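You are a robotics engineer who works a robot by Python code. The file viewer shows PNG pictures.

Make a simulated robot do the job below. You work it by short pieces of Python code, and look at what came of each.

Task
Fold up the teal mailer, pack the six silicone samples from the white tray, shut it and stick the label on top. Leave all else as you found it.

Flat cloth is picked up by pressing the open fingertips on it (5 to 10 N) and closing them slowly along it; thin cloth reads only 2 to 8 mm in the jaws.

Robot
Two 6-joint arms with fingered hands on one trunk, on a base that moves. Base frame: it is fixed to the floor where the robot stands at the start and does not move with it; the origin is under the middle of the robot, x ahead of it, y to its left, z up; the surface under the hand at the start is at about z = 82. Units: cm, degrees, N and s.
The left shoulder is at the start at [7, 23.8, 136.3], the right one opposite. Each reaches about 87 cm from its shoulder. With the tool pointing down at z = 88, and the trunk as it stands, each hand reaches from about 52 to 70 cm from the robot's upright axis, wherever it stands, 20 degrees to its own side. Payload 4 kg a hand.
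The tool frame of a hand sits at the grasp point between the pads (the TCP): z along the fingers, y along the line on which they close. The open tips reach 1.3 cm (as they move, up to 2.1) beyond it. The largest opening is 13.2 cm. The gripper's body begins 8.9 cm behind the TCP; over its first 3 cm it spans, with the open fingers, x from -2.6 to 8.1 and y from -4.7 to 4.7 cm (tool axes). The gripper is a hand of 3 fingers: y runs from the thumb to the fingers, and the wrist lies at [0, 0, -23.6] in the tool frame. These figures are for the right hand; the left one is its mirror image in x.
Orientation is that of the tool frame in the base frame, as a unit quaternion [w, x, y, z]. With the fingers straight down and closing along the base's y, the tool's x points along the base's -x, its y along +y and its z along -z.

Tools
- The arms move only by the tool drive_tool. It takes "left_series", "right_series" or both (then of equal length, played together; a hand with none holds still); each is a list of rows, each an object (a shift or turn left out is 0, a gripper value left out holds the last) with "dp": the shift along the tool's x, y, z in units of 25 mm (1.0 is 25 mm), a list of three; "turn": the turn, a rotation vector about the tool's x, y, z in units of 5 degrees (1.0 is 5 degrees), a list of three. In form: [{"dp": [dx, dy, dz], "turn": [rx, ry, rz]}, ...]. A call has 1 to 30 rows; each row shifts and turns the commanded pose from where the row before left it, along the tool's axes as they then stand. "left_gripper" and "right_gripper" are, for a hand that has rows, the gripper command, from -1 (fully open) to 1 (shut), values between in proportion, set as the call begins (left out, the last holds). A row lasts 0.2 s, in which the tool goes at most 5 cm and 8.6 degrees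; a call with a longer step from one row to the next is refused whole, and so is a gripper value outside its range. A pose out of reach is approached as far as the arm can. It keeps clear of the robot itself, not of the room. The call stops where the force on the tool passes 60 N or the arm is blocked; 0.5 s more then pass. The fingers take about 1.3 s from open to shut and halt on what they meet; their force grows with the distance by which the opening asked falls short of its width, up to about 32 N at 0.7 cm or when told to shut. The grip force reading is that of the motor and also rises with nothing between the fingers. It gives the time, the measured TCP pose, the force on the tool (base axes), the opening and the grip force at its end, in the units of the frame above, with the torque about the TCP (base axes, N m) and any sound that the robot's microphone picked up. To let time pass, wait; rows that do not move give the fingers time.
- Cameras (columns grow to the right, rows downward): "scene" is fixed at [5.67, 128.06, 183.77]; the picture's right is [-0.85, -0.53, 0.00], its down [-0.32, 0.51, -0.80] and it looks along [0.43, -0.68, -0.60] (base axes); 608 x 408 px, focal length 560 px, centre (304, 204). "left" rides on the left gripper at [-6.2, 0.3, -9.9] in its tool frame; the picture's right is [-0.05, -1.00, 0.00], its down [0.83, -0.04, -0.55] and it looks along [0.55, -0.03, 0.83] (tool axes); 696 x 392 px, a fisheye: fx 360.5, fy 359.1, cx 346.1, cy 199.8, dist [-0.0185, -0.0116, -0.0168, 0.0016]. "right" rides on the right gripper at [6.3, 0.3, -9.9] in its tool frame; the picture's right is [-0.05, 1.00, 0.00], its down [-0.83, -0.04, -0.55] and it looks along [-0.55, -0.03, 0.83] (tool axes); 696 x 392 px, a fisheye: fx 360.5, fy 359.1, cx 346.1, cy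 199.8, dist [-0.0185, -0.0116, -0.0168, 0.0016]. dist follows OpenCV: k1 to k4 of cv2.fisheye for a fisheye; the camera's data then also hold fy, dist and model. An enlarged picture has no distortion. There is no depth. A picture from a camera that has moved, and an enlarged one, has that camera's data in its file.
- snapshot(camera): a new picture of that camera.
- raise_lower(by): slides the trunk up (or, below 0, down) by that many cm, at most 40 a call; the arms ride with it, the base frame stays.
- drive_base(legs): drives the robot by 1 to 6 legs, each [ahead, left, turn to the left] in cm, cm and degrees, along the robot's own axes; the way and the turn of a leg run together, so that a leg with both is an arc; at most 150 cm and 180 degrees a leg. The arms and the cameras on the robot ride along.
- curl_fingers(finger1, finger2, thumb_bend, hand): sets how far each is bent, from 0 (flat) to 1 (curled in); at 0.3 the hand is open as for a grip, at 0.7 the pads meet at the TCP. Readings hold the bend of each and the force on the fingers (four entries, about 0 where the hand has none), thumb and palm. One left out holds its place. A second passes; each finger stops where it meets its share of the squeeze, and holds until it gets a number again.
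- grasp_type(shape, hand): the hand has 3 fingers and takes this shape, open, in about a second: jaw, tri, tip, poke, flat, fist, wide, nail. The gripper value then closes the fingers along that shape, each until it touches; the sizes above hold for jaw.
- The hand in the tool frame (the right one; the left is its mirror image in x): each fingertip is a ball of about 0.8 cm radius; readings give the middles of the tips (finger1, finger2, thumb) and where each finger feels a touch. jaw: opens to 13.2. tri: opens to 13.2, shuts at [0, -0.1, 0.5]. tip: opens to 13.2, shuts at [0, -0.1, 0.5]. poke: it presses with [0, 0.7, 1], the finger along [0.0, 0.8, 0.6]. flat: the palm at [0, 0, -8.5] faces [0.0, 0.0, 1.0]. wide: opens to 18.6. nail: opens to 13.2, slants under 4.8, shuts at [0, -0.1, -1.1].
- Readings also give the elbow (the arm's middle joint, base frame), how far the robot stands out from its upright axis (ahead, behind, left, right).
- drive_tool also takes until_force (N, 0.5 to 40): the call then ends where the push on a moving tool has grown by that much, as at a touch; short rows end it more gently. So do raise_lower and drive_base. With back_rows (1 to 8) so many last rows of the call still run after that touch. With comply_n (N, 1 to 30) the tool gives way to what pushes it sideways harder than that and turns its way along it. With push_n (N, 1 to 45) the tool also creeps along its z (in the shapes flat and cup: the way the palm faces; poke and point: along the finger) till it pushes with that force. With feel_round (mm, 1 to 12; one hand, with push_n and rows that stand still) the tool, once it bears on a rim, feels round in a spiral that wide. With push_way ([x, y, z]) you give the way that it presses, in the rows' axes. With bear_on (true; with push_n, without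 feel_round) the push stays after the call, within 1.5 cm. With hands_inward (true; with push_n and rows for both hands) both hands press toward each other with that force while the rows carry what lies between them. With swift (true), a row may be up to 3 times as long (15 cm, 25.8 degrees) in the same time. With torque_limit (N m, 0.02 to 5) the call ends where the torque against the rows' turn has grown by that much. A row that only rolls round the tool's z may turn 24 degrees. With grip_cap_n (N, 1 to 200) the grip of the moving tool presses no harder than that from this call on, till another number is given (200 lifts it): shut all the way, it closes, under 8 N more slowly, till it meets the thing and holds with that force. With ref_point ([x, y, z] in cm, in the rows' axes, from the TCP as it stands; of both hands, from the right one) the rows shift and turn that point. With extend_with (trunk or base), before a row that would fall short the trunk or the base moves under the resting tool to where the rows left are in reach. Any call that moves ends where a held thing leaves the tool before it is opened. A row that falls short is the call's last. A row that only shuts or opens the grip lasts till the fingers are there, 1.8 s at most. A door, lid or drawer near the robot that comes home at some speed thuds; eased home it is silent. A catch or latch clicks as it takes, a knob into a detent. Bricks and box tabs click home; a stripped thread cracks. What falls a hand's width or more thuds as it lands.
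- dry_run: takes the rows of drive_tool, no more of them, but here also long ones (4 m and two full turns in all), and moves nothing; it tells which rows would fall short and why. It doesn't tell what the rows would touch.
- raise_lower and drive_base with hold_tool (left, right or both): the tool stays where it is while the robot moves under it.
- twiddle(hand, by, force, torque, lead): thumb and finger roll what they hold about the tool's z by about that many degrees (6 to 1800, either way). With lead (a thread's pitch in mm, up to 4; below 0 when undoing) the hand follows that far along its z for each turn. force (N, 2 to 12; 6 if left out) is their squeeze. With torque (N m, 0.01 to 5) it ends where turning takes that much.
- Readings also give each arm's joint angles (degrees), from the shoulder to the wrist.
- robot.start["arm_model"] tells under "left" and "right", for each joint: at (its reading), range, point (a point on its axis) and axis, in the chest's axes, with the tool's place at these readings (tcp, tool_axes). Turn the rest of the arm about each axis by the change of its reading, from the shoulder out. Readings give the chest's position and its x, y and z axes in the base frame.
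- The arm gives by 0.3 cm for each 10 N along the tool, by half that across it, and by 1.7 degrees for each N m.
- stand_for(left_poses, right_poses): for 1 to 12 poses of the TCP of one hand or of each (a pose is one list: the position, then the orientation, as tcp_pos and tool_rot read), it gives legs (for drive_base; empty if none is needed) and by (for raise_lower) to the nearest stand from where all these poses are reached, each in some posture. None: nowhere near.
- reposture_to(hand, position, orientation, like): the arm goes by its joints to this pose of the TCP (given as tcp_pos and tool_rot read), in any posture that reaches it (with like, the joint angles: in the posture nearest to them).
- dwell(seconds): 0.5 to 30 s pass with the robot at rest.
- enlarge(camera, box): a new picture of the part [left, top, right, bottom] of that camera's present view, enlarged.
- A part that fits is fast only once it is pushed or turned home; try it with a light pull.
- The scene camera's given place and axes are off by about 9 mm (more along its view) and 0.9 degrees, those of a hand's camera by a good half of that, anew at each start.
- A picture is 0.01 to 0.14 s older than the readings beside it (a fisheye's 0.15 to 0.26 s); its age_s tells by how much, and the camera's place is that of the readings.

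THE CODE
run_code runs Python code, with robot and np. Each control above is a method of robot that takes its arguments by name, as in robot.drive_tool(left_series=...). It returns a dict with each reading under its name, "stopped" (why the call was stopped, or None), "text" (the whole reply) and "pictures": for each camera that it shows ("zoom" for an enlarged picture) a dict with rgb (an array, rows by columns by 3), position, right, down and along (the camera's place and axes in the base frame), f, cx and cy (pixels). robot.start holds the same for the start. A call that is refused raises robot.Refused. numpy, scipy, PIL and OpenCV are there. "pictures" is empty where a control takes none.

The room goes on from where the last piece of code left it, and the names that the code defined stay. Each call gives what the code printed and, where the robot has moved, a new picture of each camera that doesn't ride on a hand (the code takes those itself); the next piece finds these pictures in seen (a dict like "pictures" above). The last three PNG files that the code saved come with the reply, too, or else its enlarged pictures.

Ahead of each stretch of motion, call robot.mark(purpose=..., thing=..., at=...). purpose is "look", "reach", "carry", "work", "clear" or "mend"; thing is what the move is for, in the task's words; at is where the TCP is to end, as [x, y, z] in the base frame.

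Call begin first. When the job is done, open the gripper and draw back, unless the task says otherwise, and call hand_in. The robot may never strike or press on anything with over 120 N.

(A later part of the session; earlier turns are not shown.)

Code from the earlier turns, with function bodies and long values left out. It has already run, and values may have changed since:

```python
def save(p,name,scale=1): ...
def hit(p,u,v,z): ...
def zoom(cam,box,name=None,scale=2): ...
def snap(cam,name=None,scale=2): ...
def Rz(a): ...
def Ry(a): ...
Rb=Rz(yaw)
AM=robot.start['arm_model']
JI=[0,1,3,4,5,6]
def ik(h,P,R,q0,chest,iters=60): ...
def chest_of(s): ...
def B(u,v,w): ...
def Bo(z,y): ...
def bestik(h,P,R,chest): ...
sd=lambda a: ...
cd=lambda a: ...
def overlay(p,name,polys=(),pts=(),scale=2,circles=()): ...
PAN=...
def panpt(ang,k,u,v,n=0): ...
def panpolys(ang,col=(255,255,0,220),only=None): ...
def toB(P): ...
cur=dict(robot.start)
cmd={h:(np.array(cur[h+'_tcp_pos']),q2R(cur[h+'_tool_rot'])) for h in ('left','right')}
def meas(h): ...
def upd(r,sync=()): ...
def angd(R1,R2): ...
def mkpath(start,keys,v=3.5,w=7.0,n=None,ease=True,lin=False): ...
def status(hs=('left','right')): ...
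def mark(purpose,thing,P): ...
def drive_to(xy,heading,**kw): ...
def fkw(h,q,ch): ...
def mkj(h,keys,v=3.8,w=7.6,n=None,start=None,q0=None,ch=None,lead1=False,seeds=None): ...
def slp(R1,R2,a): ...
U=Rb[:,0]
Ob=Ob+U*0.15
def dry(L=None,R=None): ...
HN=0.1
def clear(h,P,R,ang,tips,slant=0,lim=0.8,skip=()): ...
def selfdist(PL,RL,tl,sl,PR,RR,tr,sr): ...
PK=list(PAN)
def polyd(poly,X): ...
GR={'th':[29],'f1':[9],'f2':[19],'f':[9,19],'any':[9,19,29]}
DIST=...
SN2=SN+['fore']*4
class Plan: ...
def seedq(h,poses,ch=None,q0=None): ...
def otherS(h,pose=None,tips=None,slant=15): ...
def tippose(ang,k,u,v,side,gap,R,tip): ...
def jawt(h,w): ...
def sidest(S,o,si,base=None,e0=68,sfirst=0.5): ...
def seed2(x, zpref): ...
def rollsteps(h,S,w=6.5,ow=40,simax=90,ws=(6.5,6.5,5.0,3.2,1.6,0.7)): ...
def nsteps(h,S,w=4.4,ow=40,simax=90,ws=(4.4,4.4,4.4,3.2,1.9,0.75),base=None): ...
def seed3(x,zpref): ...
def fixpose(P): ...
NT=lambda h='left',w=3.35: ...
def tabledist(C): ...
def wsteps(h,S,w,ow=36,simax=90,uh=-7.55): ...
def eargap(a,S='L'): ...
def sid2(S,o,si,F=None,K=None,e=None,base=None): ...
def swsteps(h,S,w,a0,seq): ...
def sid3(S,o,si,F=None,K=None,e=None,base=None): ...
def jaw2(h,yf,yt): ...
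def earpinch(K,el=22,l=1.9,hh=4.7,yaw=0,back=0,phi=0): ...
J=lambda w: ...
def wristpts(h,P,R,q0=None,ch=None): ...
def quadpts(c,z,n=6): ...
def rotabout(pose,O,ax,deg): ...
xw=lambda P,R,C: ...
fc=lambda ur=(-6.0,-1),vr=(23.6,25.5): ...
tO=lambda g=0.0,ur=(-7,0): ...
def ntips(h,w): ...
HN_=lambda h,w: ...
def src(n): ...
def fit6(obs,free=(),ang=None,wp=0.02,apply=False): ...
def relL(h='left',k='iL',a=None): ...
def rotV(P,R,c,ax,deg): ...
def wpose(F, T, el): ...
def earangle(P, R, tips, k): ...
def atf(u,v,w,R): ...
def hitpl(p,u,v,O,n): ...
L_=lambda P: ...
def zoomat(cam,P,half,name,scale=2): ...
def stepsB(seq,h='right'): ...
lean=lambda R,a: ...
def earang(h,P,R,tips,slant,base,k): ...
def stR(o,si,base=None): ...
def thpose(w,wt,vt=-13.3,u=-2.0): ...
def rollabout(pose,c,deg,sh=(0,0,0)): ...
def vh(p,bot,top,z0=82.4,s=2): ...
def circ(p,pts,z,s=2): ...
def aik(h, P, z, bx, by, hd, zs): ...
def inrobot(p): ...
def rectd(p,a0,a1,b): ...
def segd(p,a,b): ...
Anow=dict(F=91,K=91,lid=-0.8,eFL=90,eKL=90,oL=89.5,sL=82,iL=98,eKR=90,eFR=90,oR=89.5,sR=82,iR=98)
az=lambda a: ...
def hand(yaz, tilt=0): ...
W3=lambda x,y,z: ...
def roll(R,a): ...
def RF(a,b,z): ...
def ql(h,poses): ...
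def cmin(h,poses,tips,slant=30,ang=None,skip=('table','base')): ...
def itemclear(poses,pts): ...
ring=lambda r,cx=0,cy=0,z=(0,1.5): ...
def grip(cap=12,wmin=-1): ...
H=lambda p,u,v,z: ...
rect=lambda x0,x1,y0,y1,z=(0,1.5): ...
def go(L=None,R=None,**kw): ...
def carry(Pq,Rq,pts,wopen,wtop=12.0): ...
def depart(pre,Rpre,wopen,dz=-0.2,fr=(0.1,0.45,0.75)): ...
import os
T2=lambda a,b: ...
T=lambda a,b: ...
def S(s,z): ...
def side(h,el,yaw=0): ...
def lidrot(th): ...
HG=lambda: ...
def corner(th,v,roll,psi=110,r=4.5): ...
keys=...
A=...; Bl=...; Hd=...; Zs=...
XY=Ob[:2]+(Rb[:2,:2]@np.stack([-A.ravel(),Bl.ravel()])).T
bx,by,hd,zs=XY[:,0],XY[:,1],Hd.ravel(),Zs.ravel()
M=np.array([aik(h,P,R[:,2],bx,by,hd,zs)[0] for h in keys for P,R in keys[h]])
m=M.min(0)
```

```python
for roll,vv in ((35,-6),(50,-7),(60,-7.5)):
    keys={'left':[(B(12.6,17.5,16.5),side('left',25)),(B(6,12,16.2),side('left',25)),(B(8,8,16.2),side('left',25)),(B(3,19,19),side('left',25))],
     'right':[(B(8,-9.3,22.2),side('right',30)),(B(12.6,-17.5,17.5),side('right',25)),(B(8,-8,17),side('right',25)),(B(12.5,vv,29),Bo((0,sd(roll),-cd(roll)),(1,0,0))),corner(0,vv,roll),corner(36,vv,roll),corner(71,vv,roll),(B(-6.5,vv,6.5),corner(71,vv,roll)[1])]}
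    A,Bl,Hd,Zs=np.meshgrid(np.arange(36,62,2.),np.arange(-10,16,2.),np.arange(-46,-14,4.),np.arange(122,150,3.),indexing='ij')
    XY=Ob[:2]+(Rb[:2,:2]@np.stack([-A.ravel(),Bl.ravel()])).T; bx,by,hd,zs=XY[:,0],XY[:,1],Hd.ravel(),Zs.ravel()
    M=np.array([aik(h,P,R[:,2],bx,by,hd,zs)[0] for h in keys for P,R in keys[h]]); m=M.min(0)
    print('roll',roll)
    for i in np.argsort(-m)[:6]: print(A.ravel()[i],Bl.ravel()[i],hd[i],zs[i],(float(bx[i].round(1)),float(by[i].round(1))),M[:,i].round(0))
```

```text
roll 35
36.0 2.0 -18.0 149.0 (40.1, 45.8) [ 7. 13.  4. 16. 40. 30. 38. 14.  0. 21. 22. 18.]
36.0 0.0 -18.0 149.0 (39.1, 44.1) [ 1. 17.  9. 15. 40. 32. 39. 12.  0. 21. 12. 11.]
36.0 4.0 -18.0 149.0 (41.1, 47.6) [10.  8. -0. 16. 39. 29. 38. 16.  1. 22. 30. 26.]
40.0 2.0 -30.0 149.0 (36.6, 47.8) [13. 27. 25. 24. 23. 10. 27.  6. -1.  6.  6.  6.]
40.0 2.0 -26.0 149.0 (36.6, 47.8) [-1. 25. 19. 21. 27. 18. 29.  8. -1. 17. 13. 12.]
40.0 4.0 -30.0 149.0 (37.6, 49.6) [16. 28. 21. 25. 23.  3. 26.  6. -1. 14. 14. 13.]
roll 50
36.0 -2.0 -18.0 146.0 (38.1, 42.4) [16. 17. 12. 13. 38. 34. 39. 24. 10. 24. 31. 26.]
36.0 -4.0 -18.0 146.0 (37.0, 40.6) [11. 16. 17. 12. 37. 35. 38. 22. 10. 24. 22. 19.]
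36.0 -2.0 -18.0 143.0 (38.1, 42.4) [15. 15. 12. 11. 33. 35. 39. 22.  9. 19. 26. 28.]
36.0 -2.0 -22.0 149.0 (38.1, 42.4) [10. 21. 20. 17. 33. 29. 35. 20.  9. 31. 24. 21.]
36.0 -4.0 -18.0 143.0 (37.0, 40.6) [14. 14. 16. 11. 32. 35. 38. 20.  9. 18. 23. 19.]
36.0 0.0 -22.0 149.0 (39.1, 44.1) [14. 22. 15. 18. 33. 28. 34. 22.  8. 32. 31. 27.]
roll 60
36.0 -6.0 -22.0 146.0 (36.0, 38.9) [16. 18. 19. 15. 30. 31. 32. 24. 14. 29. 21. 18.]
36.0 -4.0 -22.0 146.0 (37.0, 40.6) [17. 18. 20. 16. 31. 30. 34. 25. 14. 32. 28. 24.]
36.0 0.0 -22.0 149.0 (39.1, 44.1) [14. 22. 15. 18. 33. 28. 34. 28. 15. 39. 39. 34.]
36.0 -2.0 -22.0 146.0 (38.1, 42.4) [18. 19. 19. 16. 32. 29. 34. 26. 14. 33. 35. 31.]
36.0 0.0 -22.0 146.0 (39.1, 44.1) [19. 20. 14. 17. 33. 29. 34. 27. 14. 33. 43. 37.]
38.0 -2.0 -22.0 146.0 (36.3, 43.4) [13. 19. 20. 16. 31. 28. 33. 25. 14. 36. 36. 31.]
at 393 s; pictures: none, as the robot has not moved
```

```python
sl=lambda w: 38-2.0*w
def jt(h,w):
    m=1 if h=='right' else -1; y=w/2+0.8
    return [[1.2*m,y,.5],[-1.2*m,y,.5],[0,-y-.08,.4]]
def ride(pose,xy,hd,n=10):
    x0,y0,h0=cur['robot x, y, heading']; out=[]; t=np.radians(hd-h0); d=Rz(-h0)[:2,:2]@(np.array(xy)-[x0,y0])
    Mx=lambda t: np.array([[np.sin(t),-(1-np.cos(t))],[1-np.cos(t),np.sin(t)]])/t
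    dl=np.linalg.solve(Mx(t),d)
    for a in np.linspace(1e-3,1,n):
        c=np.r_[np.array([x0,y0])+Rz(h0)[:2,:2]@(Mx(t*a)@dl*a),0]; Q=Rz(a*(hd-h0))
        out.append((c+Q@(pose[0]-[x0,y0,0]),Q@pose[1]))
    return out
def cm(h,poses,w,ang=None,skip=('base',)):
    best={}
    for i,(P,R) in enumerate(poses):
        a=ang[i] if isinstance(ang,list) else (ang or Anow); ww=w[i] if np.ndim(w) else w
        for k,(n,d) in clear(h,P,R,a,jt(h,ww),sl(ww),2.0,skip).items():
            if k not in best or d<best[k][2]: best[k]=(i,n,d)
    print(h,'clear',best); return best
ST=(B(-40,0,0)[:2],-28.0); print(ST)
Lup=(B(-1.8,-2.5,11.8),cmd['left'][1])
pL=ride(Lup,*ST); pR=ride(meas('right'),*ST)
cm('left',pL,9); cm('right',pR,13.2)
print(toB(pL[-1][0]),(Rb.T@pL[-1][1]).round(2).T,toB(pR[-1][0]),(Rb.T@pR[-1][1]).round(2).T)
chS=(np.r_[ST[0],149.1],Rz(ST[1]))
def sweep(h,el=25,w=5.0,wz=16.4,u0=8.05,phis=(0,15,30,45,60,75,90,105,120,128),dv=0):
    # thumb ball path that carries the flap round its hinge
    sg=1 if h=='left' else -1; R=side(h,el); th=np.array(jt(h,w)[2]); out=[]
    for f in phis:
        r=np.interp(f,[0,40,105,178],[5.3,5.0,5.0,4.0]); off=np.interp(f,[0,28,70,105],[1.9,1.25,1.25,0.9])
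        er=np.array([-sd(f),cd(f)]); ef=np.array([-cd(f),-sd(f)]); c=np.array([u0,11.4])+r*er-off*ef
        out.append((B(c[0],sg*c[1]+dv,wz)-R@th,R))
    return out
for h,k in (('left','flL'),('right','flR')):
    ph=(0,15,30,45,60,75,90,105,120,128); ps=sweep(h); q=np.array([20,20,0,70,0,-80,0.])
    q=bestik(h,*ps[0],chS)[0]
    for f,(P,R) in zip(ph,ps):
        q,e,m=ik(h,P,R,q,chS); print(h,f,toB(P).round(1),q[JI].round(0),round(e,2),clear(h,P,R,{**Anow,k:f},jt(h,5),sl(5),1.2))
```

```text
(array([35.59, 46.1 ]), -28.0)
left clear {}
right clear {}
[-9.13 26.18 11.8 ] [[-0.04  1.    0.05]
 [ 1.    0.04 -0.  ]
 [-0.    0.05 -1.  ]] [  4.81 -23.63  26.91] [[-0.92  0.15 -0.36]
 [ 0.1   0.98  0.17]
 [ 0.37  0.12 -0.92]]
left 0 [13.3 17.1 16.6] [ 44.  12.  11.  71. -88. -37.] 0.24 {'flL': ('thDIP', -0.15)}
left 15 [11.6 17.2 16.6] [ 170.   24.    2.   48.  -56. -172.] 135.57 {'flL': ('thd', 0.05)}
left 30 [10.  16.8 16.6] [ 170.   49.    2.  -96.  108. -172.] 122.22 {'flL': ('thd', 0.17)}
left 45 [ 8.8 16.2 16.6] [ 170.   60.    2. -164. -115.  -84.] 118.66 {'flL': ('thtip', 0.33)}
left 60 [ 7.7 15.3 16.6] [ 170.   49.    2. -164. -115.   -4.] 131.02 {'flL': ('thtip', 0.31)}
left 75 [ 6.9 14.2 16.6] [ 140.   99.    2. -123. -115.  172.] 101.12 {'flL': ('thtip', 0.23)}
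left 90 [ 6.4 12.8 16.6] [  86.   74.    2.  -43. -115.  172.] 92.7 {'lid': ('f1tip', 0.85), 'flL': ('thtip', 0.05)}
left 105 [ 6.4 11.3 16.6] [ 170.   70.    2. -164. -115.  172.] 111.73 {'lid': ('f2tip', 0.73), 'flL': ('thtip', -0.13)}
left 120 [ 6.8 10.1 16.6] [ 170.   76.    2. -164. -115.  172.] 112.18 {'lid': ('f2tip', 1.19), 'flL': ('thtip', -0.16)}
left 128 [ 7.2  9.6 16.6] [ 170.   86.    2. -164. -115.  172.] 109.7 {'flL': ('thtip', -0.17)}
right 0 [ 13.3 -17.1  16.6] [ 33.  16.  30.  76. -90. -29.] 0.0 {'flR': ('thDIP', -0.15)}
right 15 [ 11.6 -17.2  16.6] [ 26.  17.  40.  79. -91. -24.] 0.0 {'flR': ('thd', 0.05)}
right 30 [ 10.  -16.8  16.6] [ 21.  17.  48.  80. -90. -21.] 0.0 {'flR': ('thd', 0.17)}
right 45 [  8.8 -16.2  16.6] [ 18.  17.  53.  80. -90. -19.] 0.0 {'flR': ('thtip', 0.33)}
right 60 [  7.7 -15.3  16.6] [ 15.  16.  57.  81. -89. -18.] 0.0 {'flR': ('thtip', 0.31)}
right 75 [  6.9 -14.2  16.6] [ 13.  16.  61.  80. -89. -16.] 0.0 {'flR': ('thtip', 0.23)}
right 90 [  6.4 -12.8  16.6] [ 11.  14.  63.  79. -88. -15.] 0.0 {'lid': ('f1tip', 0.85), 'flR': ('thtip', 0.05)}
right 105 [  6.4 -11.3  16.6] [ 11.  13.  65.  78. -87. -14.] 0.0 {'lid': ('f2tip', 0.73), 'flR': ('thtip', -0.13)}
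right 120 [  6.8 -10.1  16.6] [ 12.  11.  64.  76. -87. -14.] 0.0 {'lid': ('f2tip', 1.19), 'flR': ('thtip', -0.16)}
right 128 [ 7.2 -9.6 16.6] [ 12.  10.  63.  75. -87. -14.] 0.01 {'flR': ('thtip', -0.17)}
at 393 s; pictures: none, as the robot has not moved
```

```python
ST=(B(-40.5,0,0)[:2],-29.0); chS=(np.r_[ST[0],142.0],Rz(ST[1])); print(ST)
for h,k in (('left','flL'),('right','flR')):
    ph=(0,45,90,128); ps=sweep(h,phis=ph); q=bestik(h,*ps[0],chS)[0]
    for f,(P,R) in zip(ph,ps):
        q,e,m=ik(h,P,R,q,chS); print(h,f,toB(P).round(1),q[JI].round(0),round(e,2))
Lflat=(B(8.0,7.9,16.4),side('left',25))
def tucksteps(w=5.0,vr=(-8.5,-4),PSI=111):
    st=[]; seed=[]
    for ps in (0,15,30,45,60,75,90,100,PSI):
        a={**Anow,'flR':95,'flL':178,'tuck':ps}; r=np.interp(ps,[0,45,PSI],[5.6,5.4,4.5])
        con=[('th','tuck',-1,(31.5+r-0.25,31.5+r+0.25),vr,0.15 if ps<80 else 0)]
        if ps==PSI: con.append(('f2','lid',-1,(26.5,27.6),(-9,-2),0))
        st.append(dict(lab='psi%d'%ps,ang=a,tips=jt('right',w),slant=sl(w),con=con,m=0.5,md=-0.3 if ps<20 else 0,slip=0.25,allow=[('f','lid',0.0)] if ps>=100 else []))
        P,R=corner(0,-7,50); b=35*ps/PSI; R=Bo(np.array([-sd(b),0,-cd(b)])*cd(50)+np.array([0,sd(50),0]),(cd(b),0,-sd(b)))
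        seed.append((panpt(a,'tuck',31.5+r,-7,-1.0)-R@np.array(jt('right',w)[2]),R))
    for th in (10,20,30,40,50,60,66,71):
        a={**Anow,'flR':93,'flL':93,'tuck':PSI,'lid':th}
        st.append(dict(lab='th%d'%th,ang=a,tips=jt('right',w),slant=sl(w),con=[('th','tuck',-1,(35.7,36.2),vr,0),('f2','lid',-1,(26.5,27.6),(-9,-2),0)],m=0.5,slip=3,allow=[('f','lid',0.0),('th','F',0.0)]))
        seed.append(corner(th,-7,50))
    return st,seed
st,seed=tucksteps()
q0=bestik('right',*seed[0],chS)[0]
pT=Plan('right',st,ch=chS).solve(seedq('right',seed,chS,q0),80); pT.show()
print([selfdist(*Lflat,jt('left',0.3),38,P,R,jt('right',5),28) for P,R in pT.poses[:9:2]])
```

```text
(array([35.16, 46.35]), -29.0)
left 0 [13.3 17.1 16.6] [ 29.  15.  50.  77. -95. -13.] 0.01
left 45 [ 8.8 16.2 16.6] [ 18.  16.  67.  80. -95.  -7.] 0.0
left 90 [ 6.4 12.8 16.6] [ 12.  13.  76.  78. -93.  -3.] 0.01
left 128 [ 7.2  9.6 16.6] [ 13.   9.  76.  73. -93.  -2.] 0.0
right 0 [ 13.3 -17.1  16.6] [ 26.  17.  54.  79. -95. -11.] 0.0
right 45 [  8.8 -16.2  16.6] [ 15.  19.  70.  83. -93.  -6.] 0.01
right 90 [  6.4 -12.8  16.6] [ 10.  16.  78.  80. -91.  -2.] 0.01
right 128 [ 7.2 -9.6 16.6] [ 11.  11.  78.  76. -91.  -1.] 0.0
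0 psi0 P [12.  -7.9 28. ] z [-0.15  0.85 -0.5 ] y [ 0.85 -0.15 -0.51] q [  28.    7.   78.   70. -107.   46.] uv [37.4 -7. ] v0.1 {'tuck': ('thd', -0.4)}
1 psi15 P [10.6 -7.7 27.9] z [-0.15  0.86 -0.49] y [ 0.87 -0.12 -0.47] q [  26.    7.   82.   71. -107.   44.] uv [37.1 -7. ] v0.0 {'tuck': ('thd', -0.2)}
2 psi30 P [ 9.3 -7.6 27.5] z [-0.15  0.86 -0.49] y [ 0.89 -0.1  -0.44] q [  23.    7.   85.   71. -107.   42.] uv [36.9 -6.9] v0.0 {'tuck': ('thd', 0.1)}
3 psi45 P [ 8.2 -7.4 26.8] z [-0.16  0.86 -0.49] y [ 0.91 -0.07 -0.41] q [  21.    7.   86.   71. -107.   39.] uv [36.6 -6.8] v0.0 {'tuck': ('thtip', 0.2)}
4 psi60 P [ 7.4 -7.3 25.9] z [-0.17  0.86 -0.48] y [ 0.92 -0.04 -0.39] q [  20.    7.   87.   71. -107.   36.] uv [36.4 -6.8] v0.0 {'tuck': ('thtip', 0.2)}
5 psi75 P [ 6.8 -7.1 24.9] z [-0.18  0.86 -0.48] y [ 0.93 -0.01 -0.37] q [  19.    7.   86.   71. -107.   33.] uv [36.2 -6.8] v0.0 {'tuck': ('thtip', 0.1)}
6 psi90 P [ 6.7 -7.1 23.5] z [-0.19  0.86 -0.47] y [ 0.93  0.   -0.37] q [  19.    7.   83.   70. -107.   30.] uv [36.  -6.7] v0.2 {'lid': ('f2tip', 0.3), 'tuck': ('thtip', 0.0)}
7 psi100 P [ 6.6 -7.  22.6] z [-0.22  0.86 -0.46] y [ 0.91  0.01 -0.41] q [  19.    6.   80.   70. -107.   30.] uv [35.9 -6.7] v0.0 {'lid': ('f2tip', 0.1), 'tuck': ('thtip', -0.0)}
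8 psi111 P [ 6.4 -7.  21.7] z [-0.22  0.85 -0.47] y [ 0.92  0.01 -0.4 ] q [  19.    6.   80.   69. -107.   28.] uv [36.1 -6.7 27.1 -7.1] v0.0 {'lid': ('f2tip', 0.0), 'tuck': ('thtip', -0.0)}
9 th10 P [ 3.9 -6.9 21.1] z [-0.15  0.84 -0.52] y [ 0.97  0.02 -0.25] q [  12.    6.   91.   66. -104.   23.] uv [36.  -6.7 27.  -7.1] v0.0 {'lid': ('f2tip', -0.0), 'tuck': ('thtip', 0.0)}
10 th20 P [ 1.7 -6.9 20.2] z [-0.07  0.82 -0.56] y [ 1.    0.02 -0.09] q [   4.    6.  100.   63. -100.   17.] uv [36.  -6.7 26.9 -7.1] v0.0 {'lid': ('f2tip', 0.0), 'tuck': ('thtip', 0.0)}
11 th30 P [-0.3 -6.9 18.9] z [ 0.02  0.81 -0.59] y [1.   0.03 0.07] q [ -3.   6. 107.  60. -95.   9.] uv [35.9 -6.7 26.9 -7.1] v0.0 {'lid': ('f2tip', 0.0), 'tuck': ('thtip', 0.0)}
12 th40 P [-2.1 -6.9 17.3] z [ 0.11  0.79 -0.6 ] y [0.97 0.03 0.23] q [-11.   6. 112.  58. -88.  -0.] uv [35.9 -6.7 26.8 -7.1] v0.0 {'lid': ('f2tip', 0.0), 'tuck': ('thtip', 0.0)}
13 th50 P [-3.6 -6.9 15.4] z [ 0.21  0.78 -0.59] y [0.92 0.04 0.38] q [-18.   5. 114.  56. -79. -12.] uv [35.8 -6.7 26.8 -7.1] v0.0 {'lid': ('f2tip', 0.0), 'tuck': ('thtip', -0.0)}
14 th60 P [-4.7 -6.8 13.3] z [ 0.31  0.76 -0.57] y [0.85 0.04 0.52] q [-24.   4. 114.  56. -70. -24.] uv [35.8 -6.7 26.7 -7.1] v0.0 {'lid': ('f2tip', -0.0), 'tuck': ('thtip', 0.0)}
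15 th66 P [-5.2 -6.8 12. ] z [ 0.36  0.76 -0.54] y [0.8  0.04 0.6 ] q [-27.   3. 112.  58. -64. -33.] uv [35.7 -6.7 26.7 -7.1] v0.0 {'lid': ('f2tip', 0.0), 'tuck': ('thtip', 0.0)}
16 th71 P [-5.5 -6.8 10.8] z [ 0.41  0.75 -0.52] y [0.75 0.05 0.66] q [-29.   3. 110.  61. -60. -41.] uv [35.7 -6.7 26.7 -7.1] v0.0 {'F': ('thtip', -0.1), 'lid': ('f2tip', 0.0), 'tuck': ('thtip', 0.0)}
cost 3.40 viol 0.27 path 27 cm 83 deg
[(16.53, 'f1tip', 'f2tip'), (15.45, 'f1tip', 'f2tip'), (14.07, 'f1tip', 'f1tip'), (12.6, 'f1tip', 'f1tip'), (11.78, 'f1tip', 'f1tip')]
at 393 s; pictures: none, as the robot has not moved
```

```python
Rh=side('right',30); Ph=B(8.15,-9.2,22.0); Rpre=(Ph-10.6*Rh[:,2],Rh)
ch0=chest_of(cur)
qR=bestik('right',*Rpre,chS)[0]; Rnow=fkw('right',qR,ch0); print(qR.round(0),toB(Rnow[0]))
P,R=cmd['left']
Lup=(B(-2.6,-2.0,17.5),R)
pl=[(P,R)]*3+mkpath((P,R),[(P+[0,0,3.5],R),(B(-0.8,-3.3,11),R),Lup],v=2.4)
pr=mkj('right',[Rnow],n=14)
print(len(pl),len(pr)); ql('left',pl); ql('right',pr); cm('left',pl,9.0)
cm('left',ride(Lup,*ST),9); cm('right',ride(Rnow,*ST),5)
print(toB(ride(Lup,*ST)[-1][0]),toB(ride(Rnow,*ST)[-1][0]))
pl=pl+[pl[-1]]*(len(pr)-len(pl))
print(dry(L=pl,R=pr))
```

```text
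[ 15.  27.   0.  91.  88. -97.  14.] [-11.34 -48.98  34.36]
11 14
left q range [ -18.    0.   92.   -3. -105.   -0.] [-11.   1. 123.  -2. -81.   0.] max jump [1. 0. 5. 0. 4. 0.] err 0.01 q1 margin 7.4
right q range [ -6.  14.  91.  20. -97. -67.] [ 15.  27. 125.  88. -96.  14.] max jump [2. 1. 3. 6. 0. 7.] err 0.0 q1 margin 20.7
left clear {'F': (0, 'thm', 1.58), 'K': (3, 'f2DIP', 1.02), 'lid': (4, 'f2DIP', 1.0)}
left clear {}
right clear {}
[-10.13  25.62  17.5 ] [  8.28 -18.47  34.36]
True
at 393 s; pictures: scene
```

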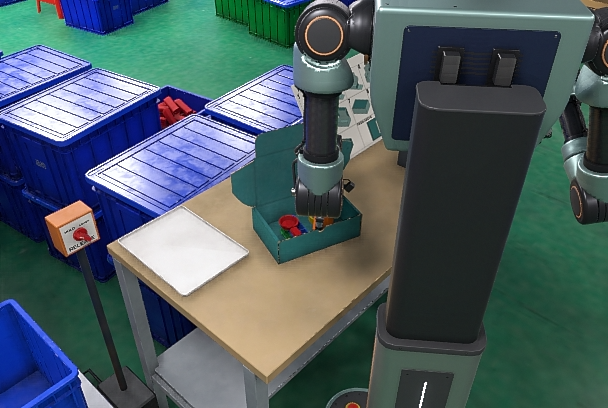

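```python
mark('clear','silicone sample (orange wedge)',Lup[0])
r=go(L=pl,R=pr,lg=1-9.1/6.6,grip_cap_n=200)
pa=snap('left'); pa=snap('left','l.png'); pb=zoom('scene',[235,160,385,275],'s.png',2)
```

```text
Traceback (most recent call last):
  File "code298", line 2, in <module>
    r=go(L=pl,R=pr,lg=1-9.1/6.6,grip_cap_n=200)
  File "code262", line 3, in go
    r=_go(L=L,R=R,**kw)
  File "code19", line 58, in go
    r=upd(robot.drive_tool(**args))
          ~~~~~~~~~~~~~~~~^^^^^^^^
Refused: row 3 steps farther than a row can; nothing moved
at 393 s; pictures: scene
```

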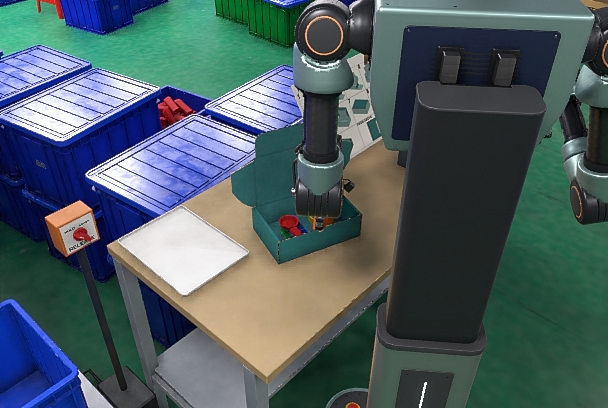

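```python
print(toB(cmd['left'][0]),toB(cmd['right'][0]),toB(meas('right')[0]))
cmd['left']=(P,R) if np.linalg.norm(cmd['left'][0]-meas('left')[0])>1 else cmd['left']
if np.linalg.norm(cmd['right'][0]-meas('right')[0])>1: cmd['right']=meas('right')
pr=mkj('right',[Rnow],w=8.0); n=len(pr)
pl=[(P,R)]*3+mkpath((P,R),[(P+[0,0,3.5],R),(B(-0.8,-3.3,11),R),Lup],n=n-3)
print(n,max(angd(a[1],b[1]) for a,b in zip(pr[:-1],pr[1:])))
mark('clear','silicone sample (orange wedge)',Lup[0])
r=go(L=pl,R=pr,lg=1-9.1/6.6,grip_cap_n=200)
pa=snap('left'); pa=snap('left','l.png'); pb=zoom('scene',[235,160,385,275],'s.png',2)
```

```text
[ 0.06 -3.77  3.6 ] [-18.27 -51.54  26.81] [-18.27 -51.54  26.91]
15 8.030542065822287
t 396.9 stopped: None
left B [-2.75 -2.05 17.47] err [-0.15 -0.05 -0.03] 0.16 F [ 0.56 -0.37 -0.5 ] w 9.1 ff [0.1, 0.1, 0.0, 0.0, 0.0, 0.1] q [ -18.7    0.2  123.8   -3.  -105.1   -0.9]
right B [-11.45 -49.11  34.48] err [-0.11 -0.14  0.12] 0.4 F [ 0.15  0.55 -0.8 ] w 3.95 ff [0.0, 0.0, 0.1, 0.0, 0.0, 0.0] q [ 14.2  28.1  91.7  89.  -96.1  14.8]
   | left joints allow a turn about the tool's z of: [170.0, -170.0] | right joints allow a turn about the tool's z of: [150.0, -180.0]
at 397 s; pictures: scene, l.png, s.png
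```

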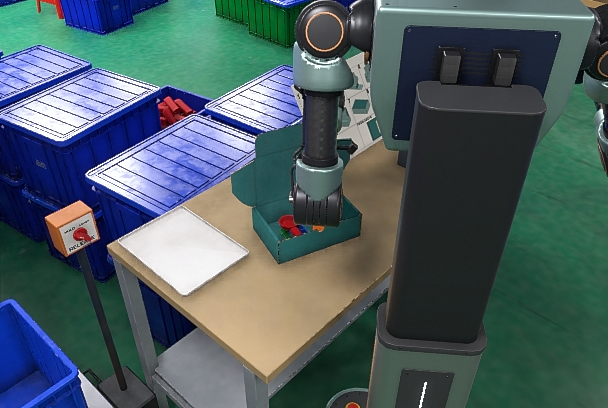

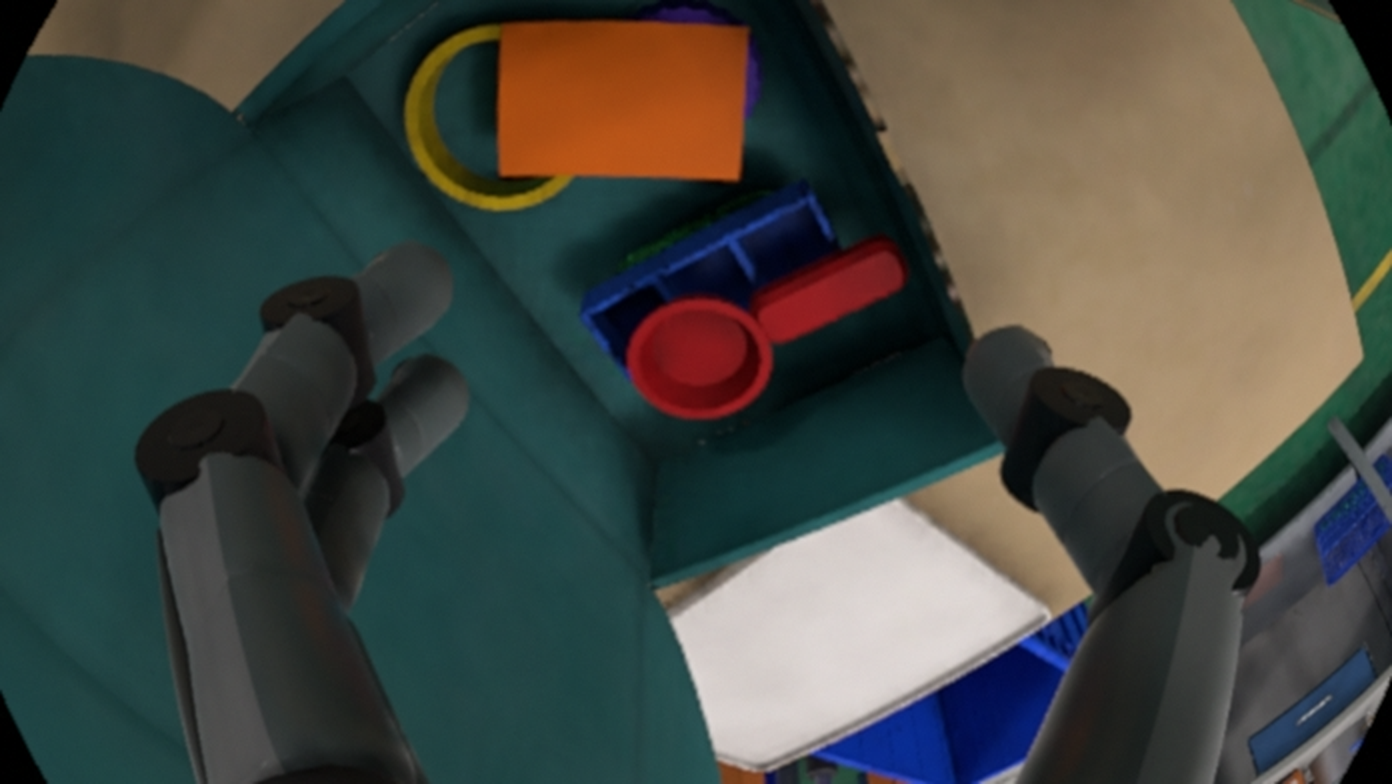

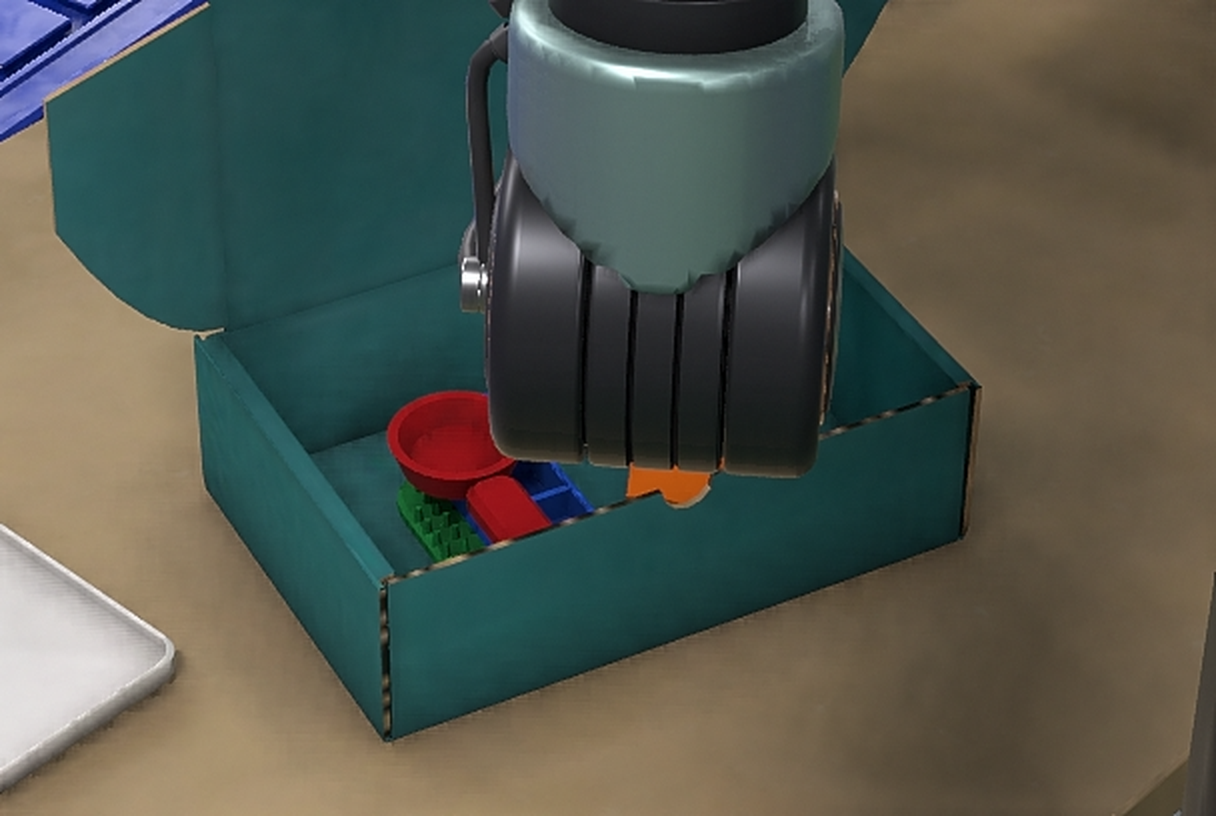

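```python
pz=zoom('left',[400,80,500,180],'l2.png',1)
for n,u,v,w in [('red tip',897,250,4.8),('red tip2',906,272,4.8),('F top',905,185,7.4),('F top',958,300,7.4),('F foot',945,338,0.2),('wedge FR',501,23,2.5),('wedge FL',749,28,2.5),('wedge BR',500,175,3.4),('wedge BL',741,180,3.4),('purple F',760,75,2.2),('K foot',650,462,0.2),('KR foot',348,78,0.2),('sL K',652,580,7.6)]:
    print(n,toB(hit(pa,u/2,v/2,82+w)).round(2))
overlay(pa,'l.png',panpolys(Anow))
```

```text
red tip [-7.01  4.37  4.8 ]
red tip2 [-7.    5.34  4.8 ]
F top [-7.9   1.02  7.4 ]
F top [-8.12  5.57  7.4 ]
F foot [-7.77 12.19  0.2 ]
wedge FR [ 1.13 -8.96  2.5 ]
wedge FL [-5.92 -4.48  2.5 ]
wedge BR [ 4.01 -4.38  3.4 ]
wedge BL [-3.17  0.05  3.4 ]
purple F [-5.46 -2.75  2.2 ]
K foot [ 7.89 12.07  0.2 ]
KR foot [  8.26 -11.05   0.2 ]
sL K [ 7.66 12.49  7.6 ]
at 397 s; pictures: l2.png, l.png
```

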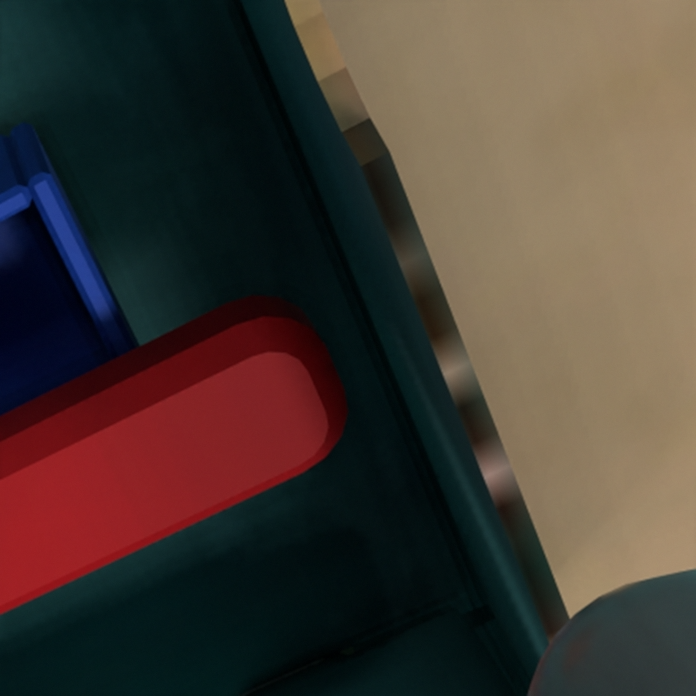

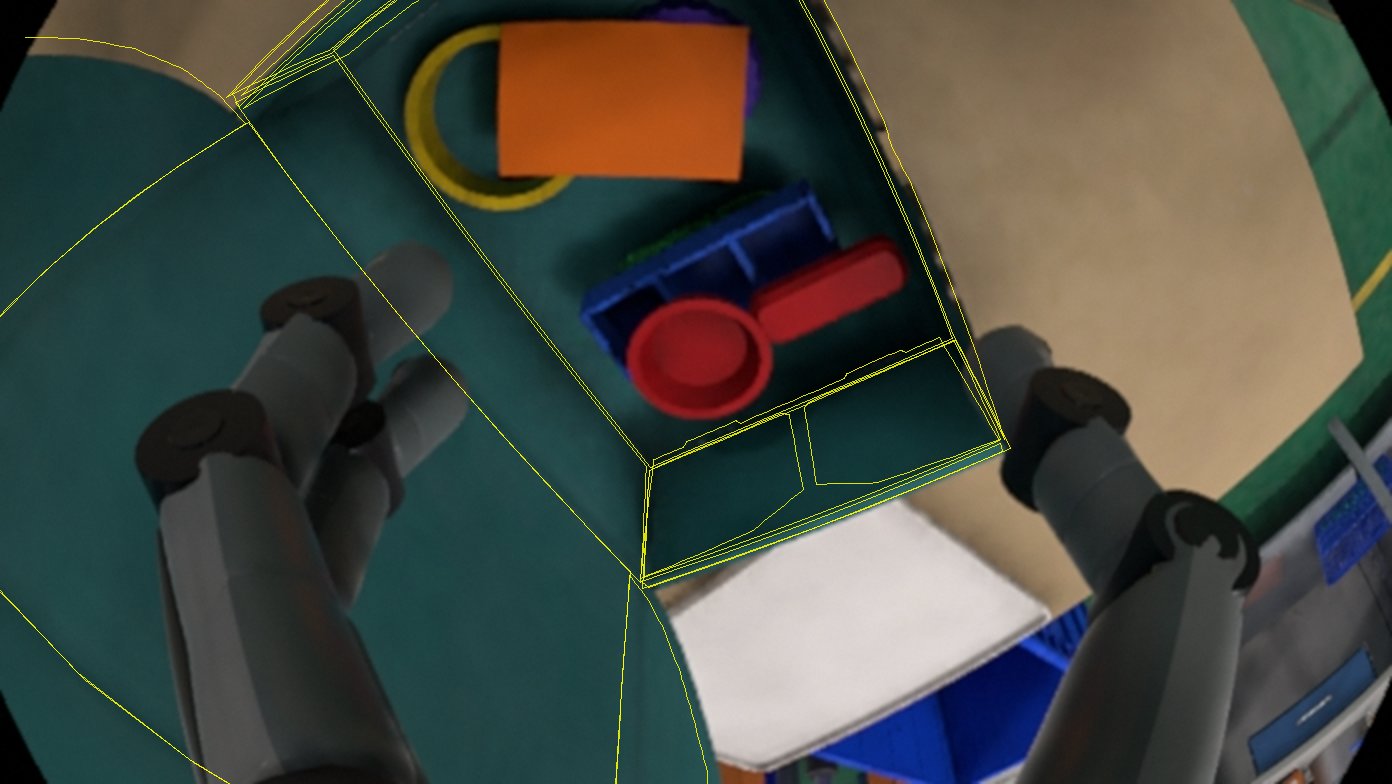

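```python
mark('reach','mailer lid',Rpre[0])
r=upd(robot.grasp_type(shape='jaw',hand='right'))
r=drive_to(*ST); status()
if not cur['stopped']:
    by=142.0-cur['chest position'][2]
    print(toB(meas('left')[0]+[0,0,by]),toB(meas('right')[0]+[0,0,by]))
    cm('right',[(meas('right')[0]+[0,0,by*a],meas('right')[1]) for a in (0,.5,1)],13.2)
    r=upd(robot.raise_lower(by=float(by)),sync=('left','right')); status()
print(cur['chest position'])
pr_=snap('right'); pr_=snap('right'); overlay(pr_,'r.png',panpolys(Anow))
pb=zoom('scene',[215,105,395,275]); overlay(pb,'s.png',panpolys(Anow))
```

```text
leg [-0.34  7.07] 33.2 -> [35.03, 46.28, -28.6] None
t 400.3 stopped: None
left B [-10.26  25.71  17.37] err [0. 0. 0.] 0.0 F [-0.24  0.21 -0.5 ] w 9.1 ff [0.0, 0.1, 0.0, 0.0, 0.0, 0.1] q [ -18.7    0.4  123.9   -2.8 -105.2   -0.7]
right B [  8.02 -18.48  34.51] err [0. 0. 0.] 0.0 F [0.11 0.41 0.2 ] w 13.18 ff [0.0, 0.1, 0.1, 0.0, 0.0, 0.0] q [ 14.1  28.1  91.7  88.9 -96.   14.7]
[-10.26  25.71  10.32] [  8.02 -18.48  27.46]
right clear {}
t 401.7 stopped: None
left B [-10.24  25.61  10.47] err [0. 0. 0.] 0.0 F [-0.36  0.02 -0.4 ] w 9.1 ff [0.1, 0.0, 0.0, 0.0, 0.0, 0.0] q [ -18.6    0.4  124.    -2.9 -105.3   -0.8]
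right B [  8.22 -18.58  27.5 ] err [0. 0. 0.] 0.0 F [-0.03  0.45  1.2 ] w 13.18 ff [0.0, 0.1, 0.0, 0.0, 0.0, 0.0] q [ 14.2  28.2  91.8  89.  -96.   14.9]
[34.97, 46.11, 142.07]
at 402 s; pictures: scene, r.png, s.png
```

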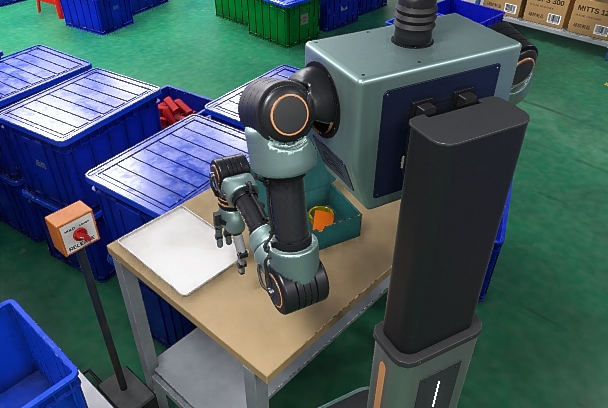

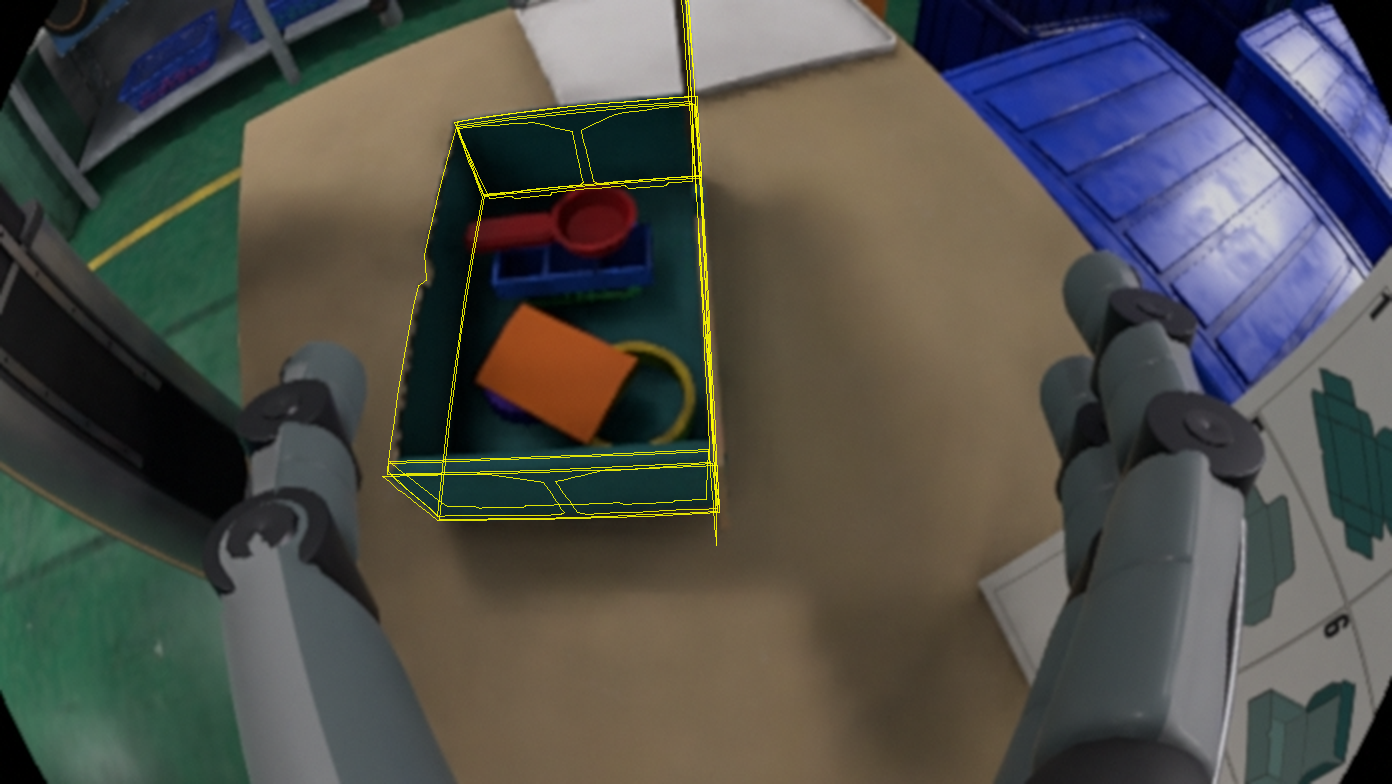

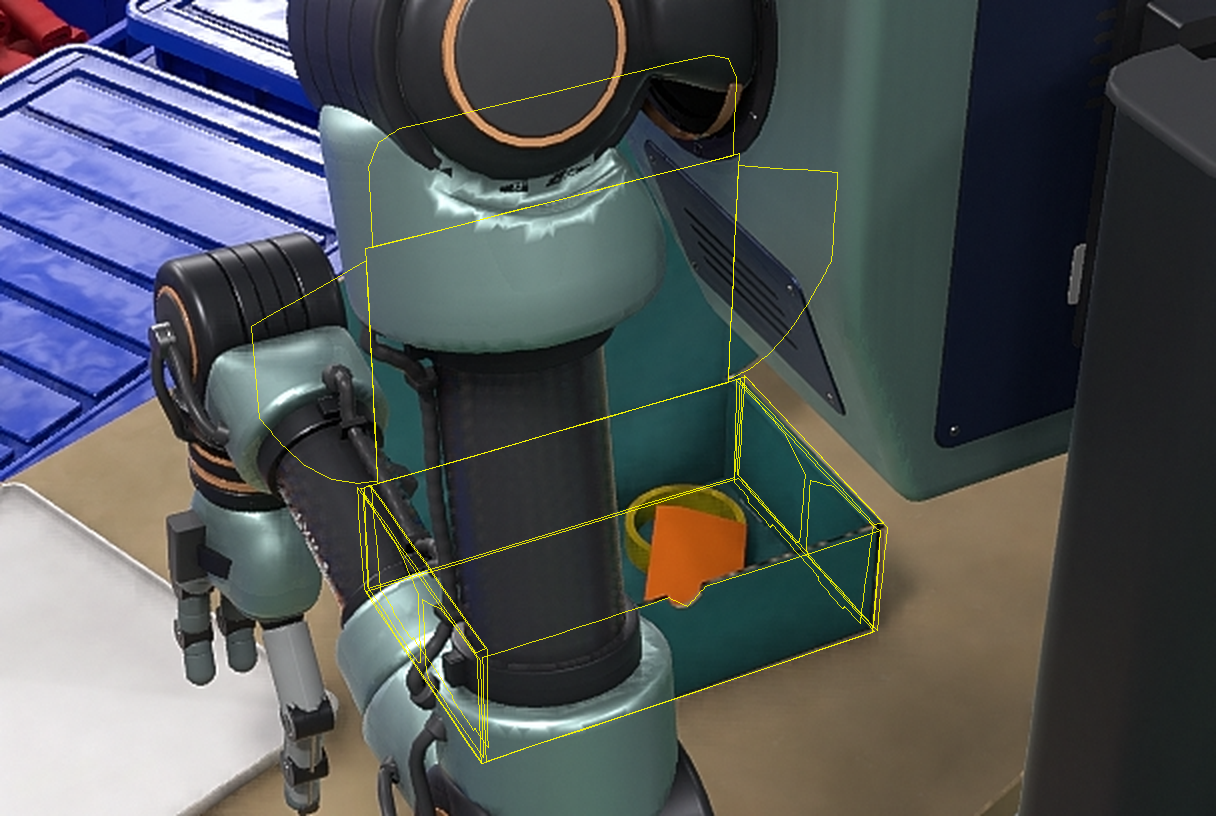

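```python
pz=zoom('right',[280,0,420,290]); print(pz['rgb'].shape,toB(pz['position']))
save(pz,'a.png',1.6)
overlay(pz,'b.png',panpolys(Anow,only=['lid','tuck','flR','K']),scale=1.6)
```

```text
(696, 696, 3) [  8.18 -24.28  38.26]
at 402 s; pictures: a.png, b.png
```

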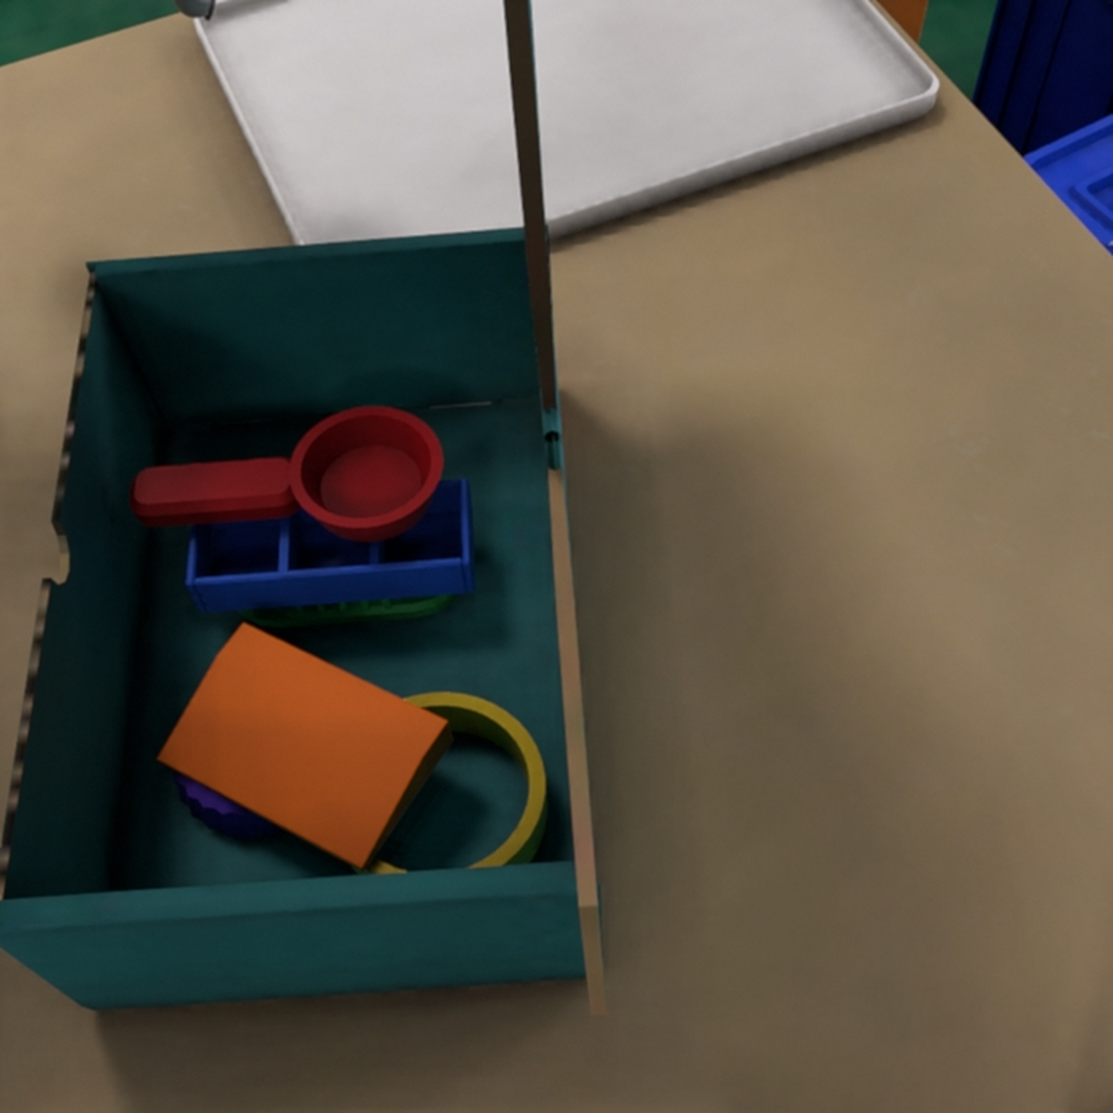

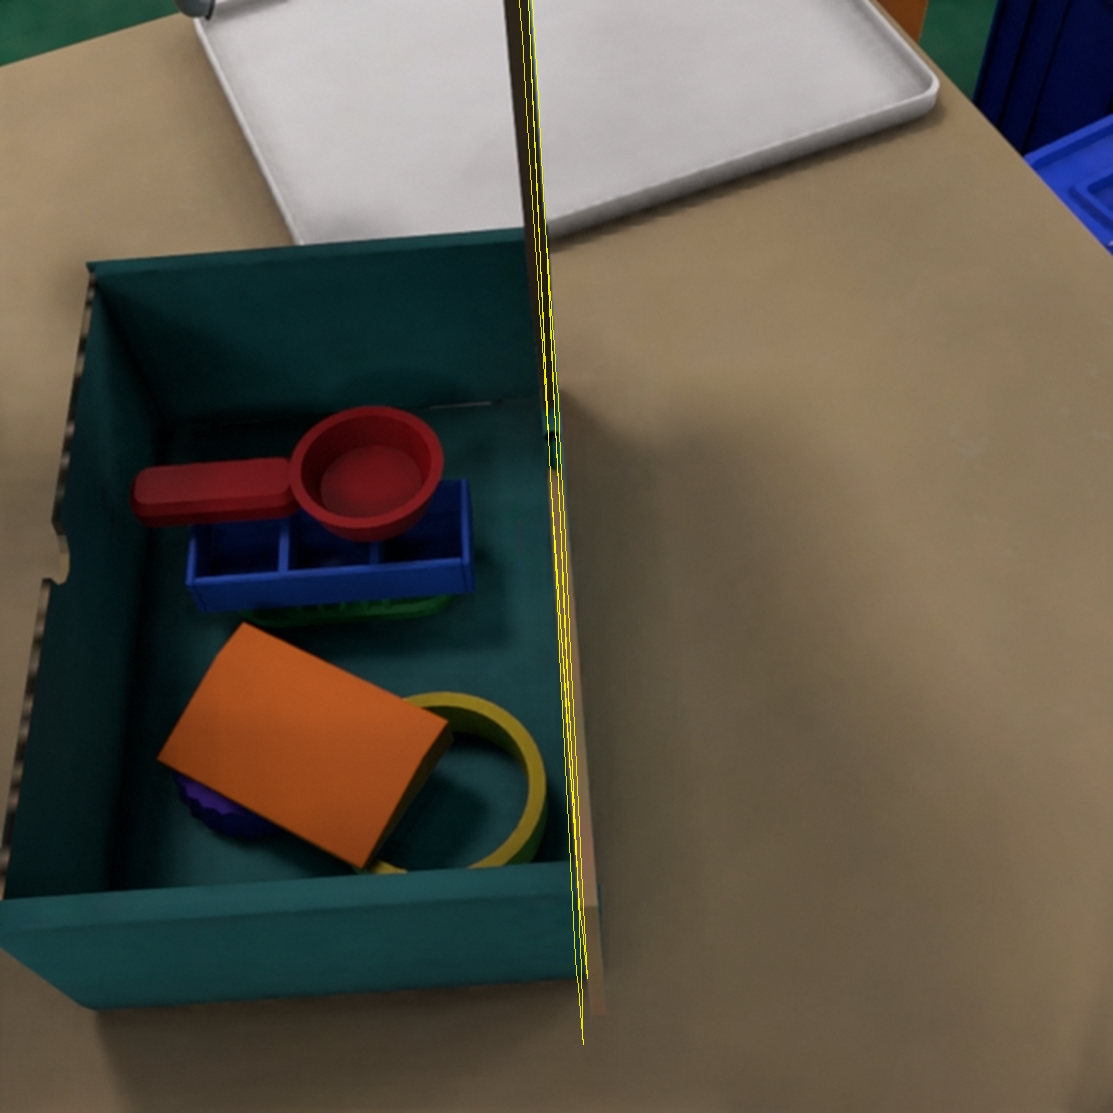

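```python
print(toB(panpt(Anow,'lid',15.65+14.3,-9)),toB(panpt(Anow,'lid',15.65+8.7,9)),toB(panpt(Anow,'flL',15.65+8.7,17)))
Ph=panpt(Anow,'lid',15.65+14.2,-9.3); Rh=side('right',30)
SL=sweep('left',u0=toB(panpt(Anow,'lid',15.65+8.7,11))[0]); S0=(SL[0][0]+0.7*U,SL[0][1])
P,R=cmd['left']
pl=mkj('left',[(B(1,27,15.5),slp(R,S0[1],0.45)),(B(11.5,25,18.6),slp(R,S0[1],0.92)),(B(14.3,20.8,17.8),S0[1]),S0],v=3.6)
pr=mkpath(cmd['right'],[(Ph,Rh)],n=len(pl))
ql('left',pl); cm('left',pl,np.interp(range(len(pl)),[0,3],[9,5])); ql('right',pr); cm('right',pr,3)
print(len(pl),dry(L=pl,R=pr),toB(Ph))
```

```text
[ 8.02 -9.   22.05] [ 8.04  9.   16.45] [ 8.04 17.   16.45]
left q range [ -16.    5.   43.    4. -104.  -16.] [ 34.  28. 122.  79. -95.  10.] max jump [ 8.  8. 15. 16.  2.  7.] err 0.01 q1 margin 11.6
left clear {'flL': (12, 'thDIP', 0.39)}
right q range [ 13.  11.  89.  71. -96.  11.] [ 15.  27.  91.  87. -95.  15.] max jump [1. 1. 1. 2. 0. 0.] err 0.01 q1 margin 18.9
right clear {'tuck': (9, 'f1tip', 1.45), 'flR': (9, 'f2tip', 1.45), 'lid': (11, 'f2tip', 1.4)}
13 True [ 8.02 -9.3  21.95]
at 402 s; pictures: scene
```

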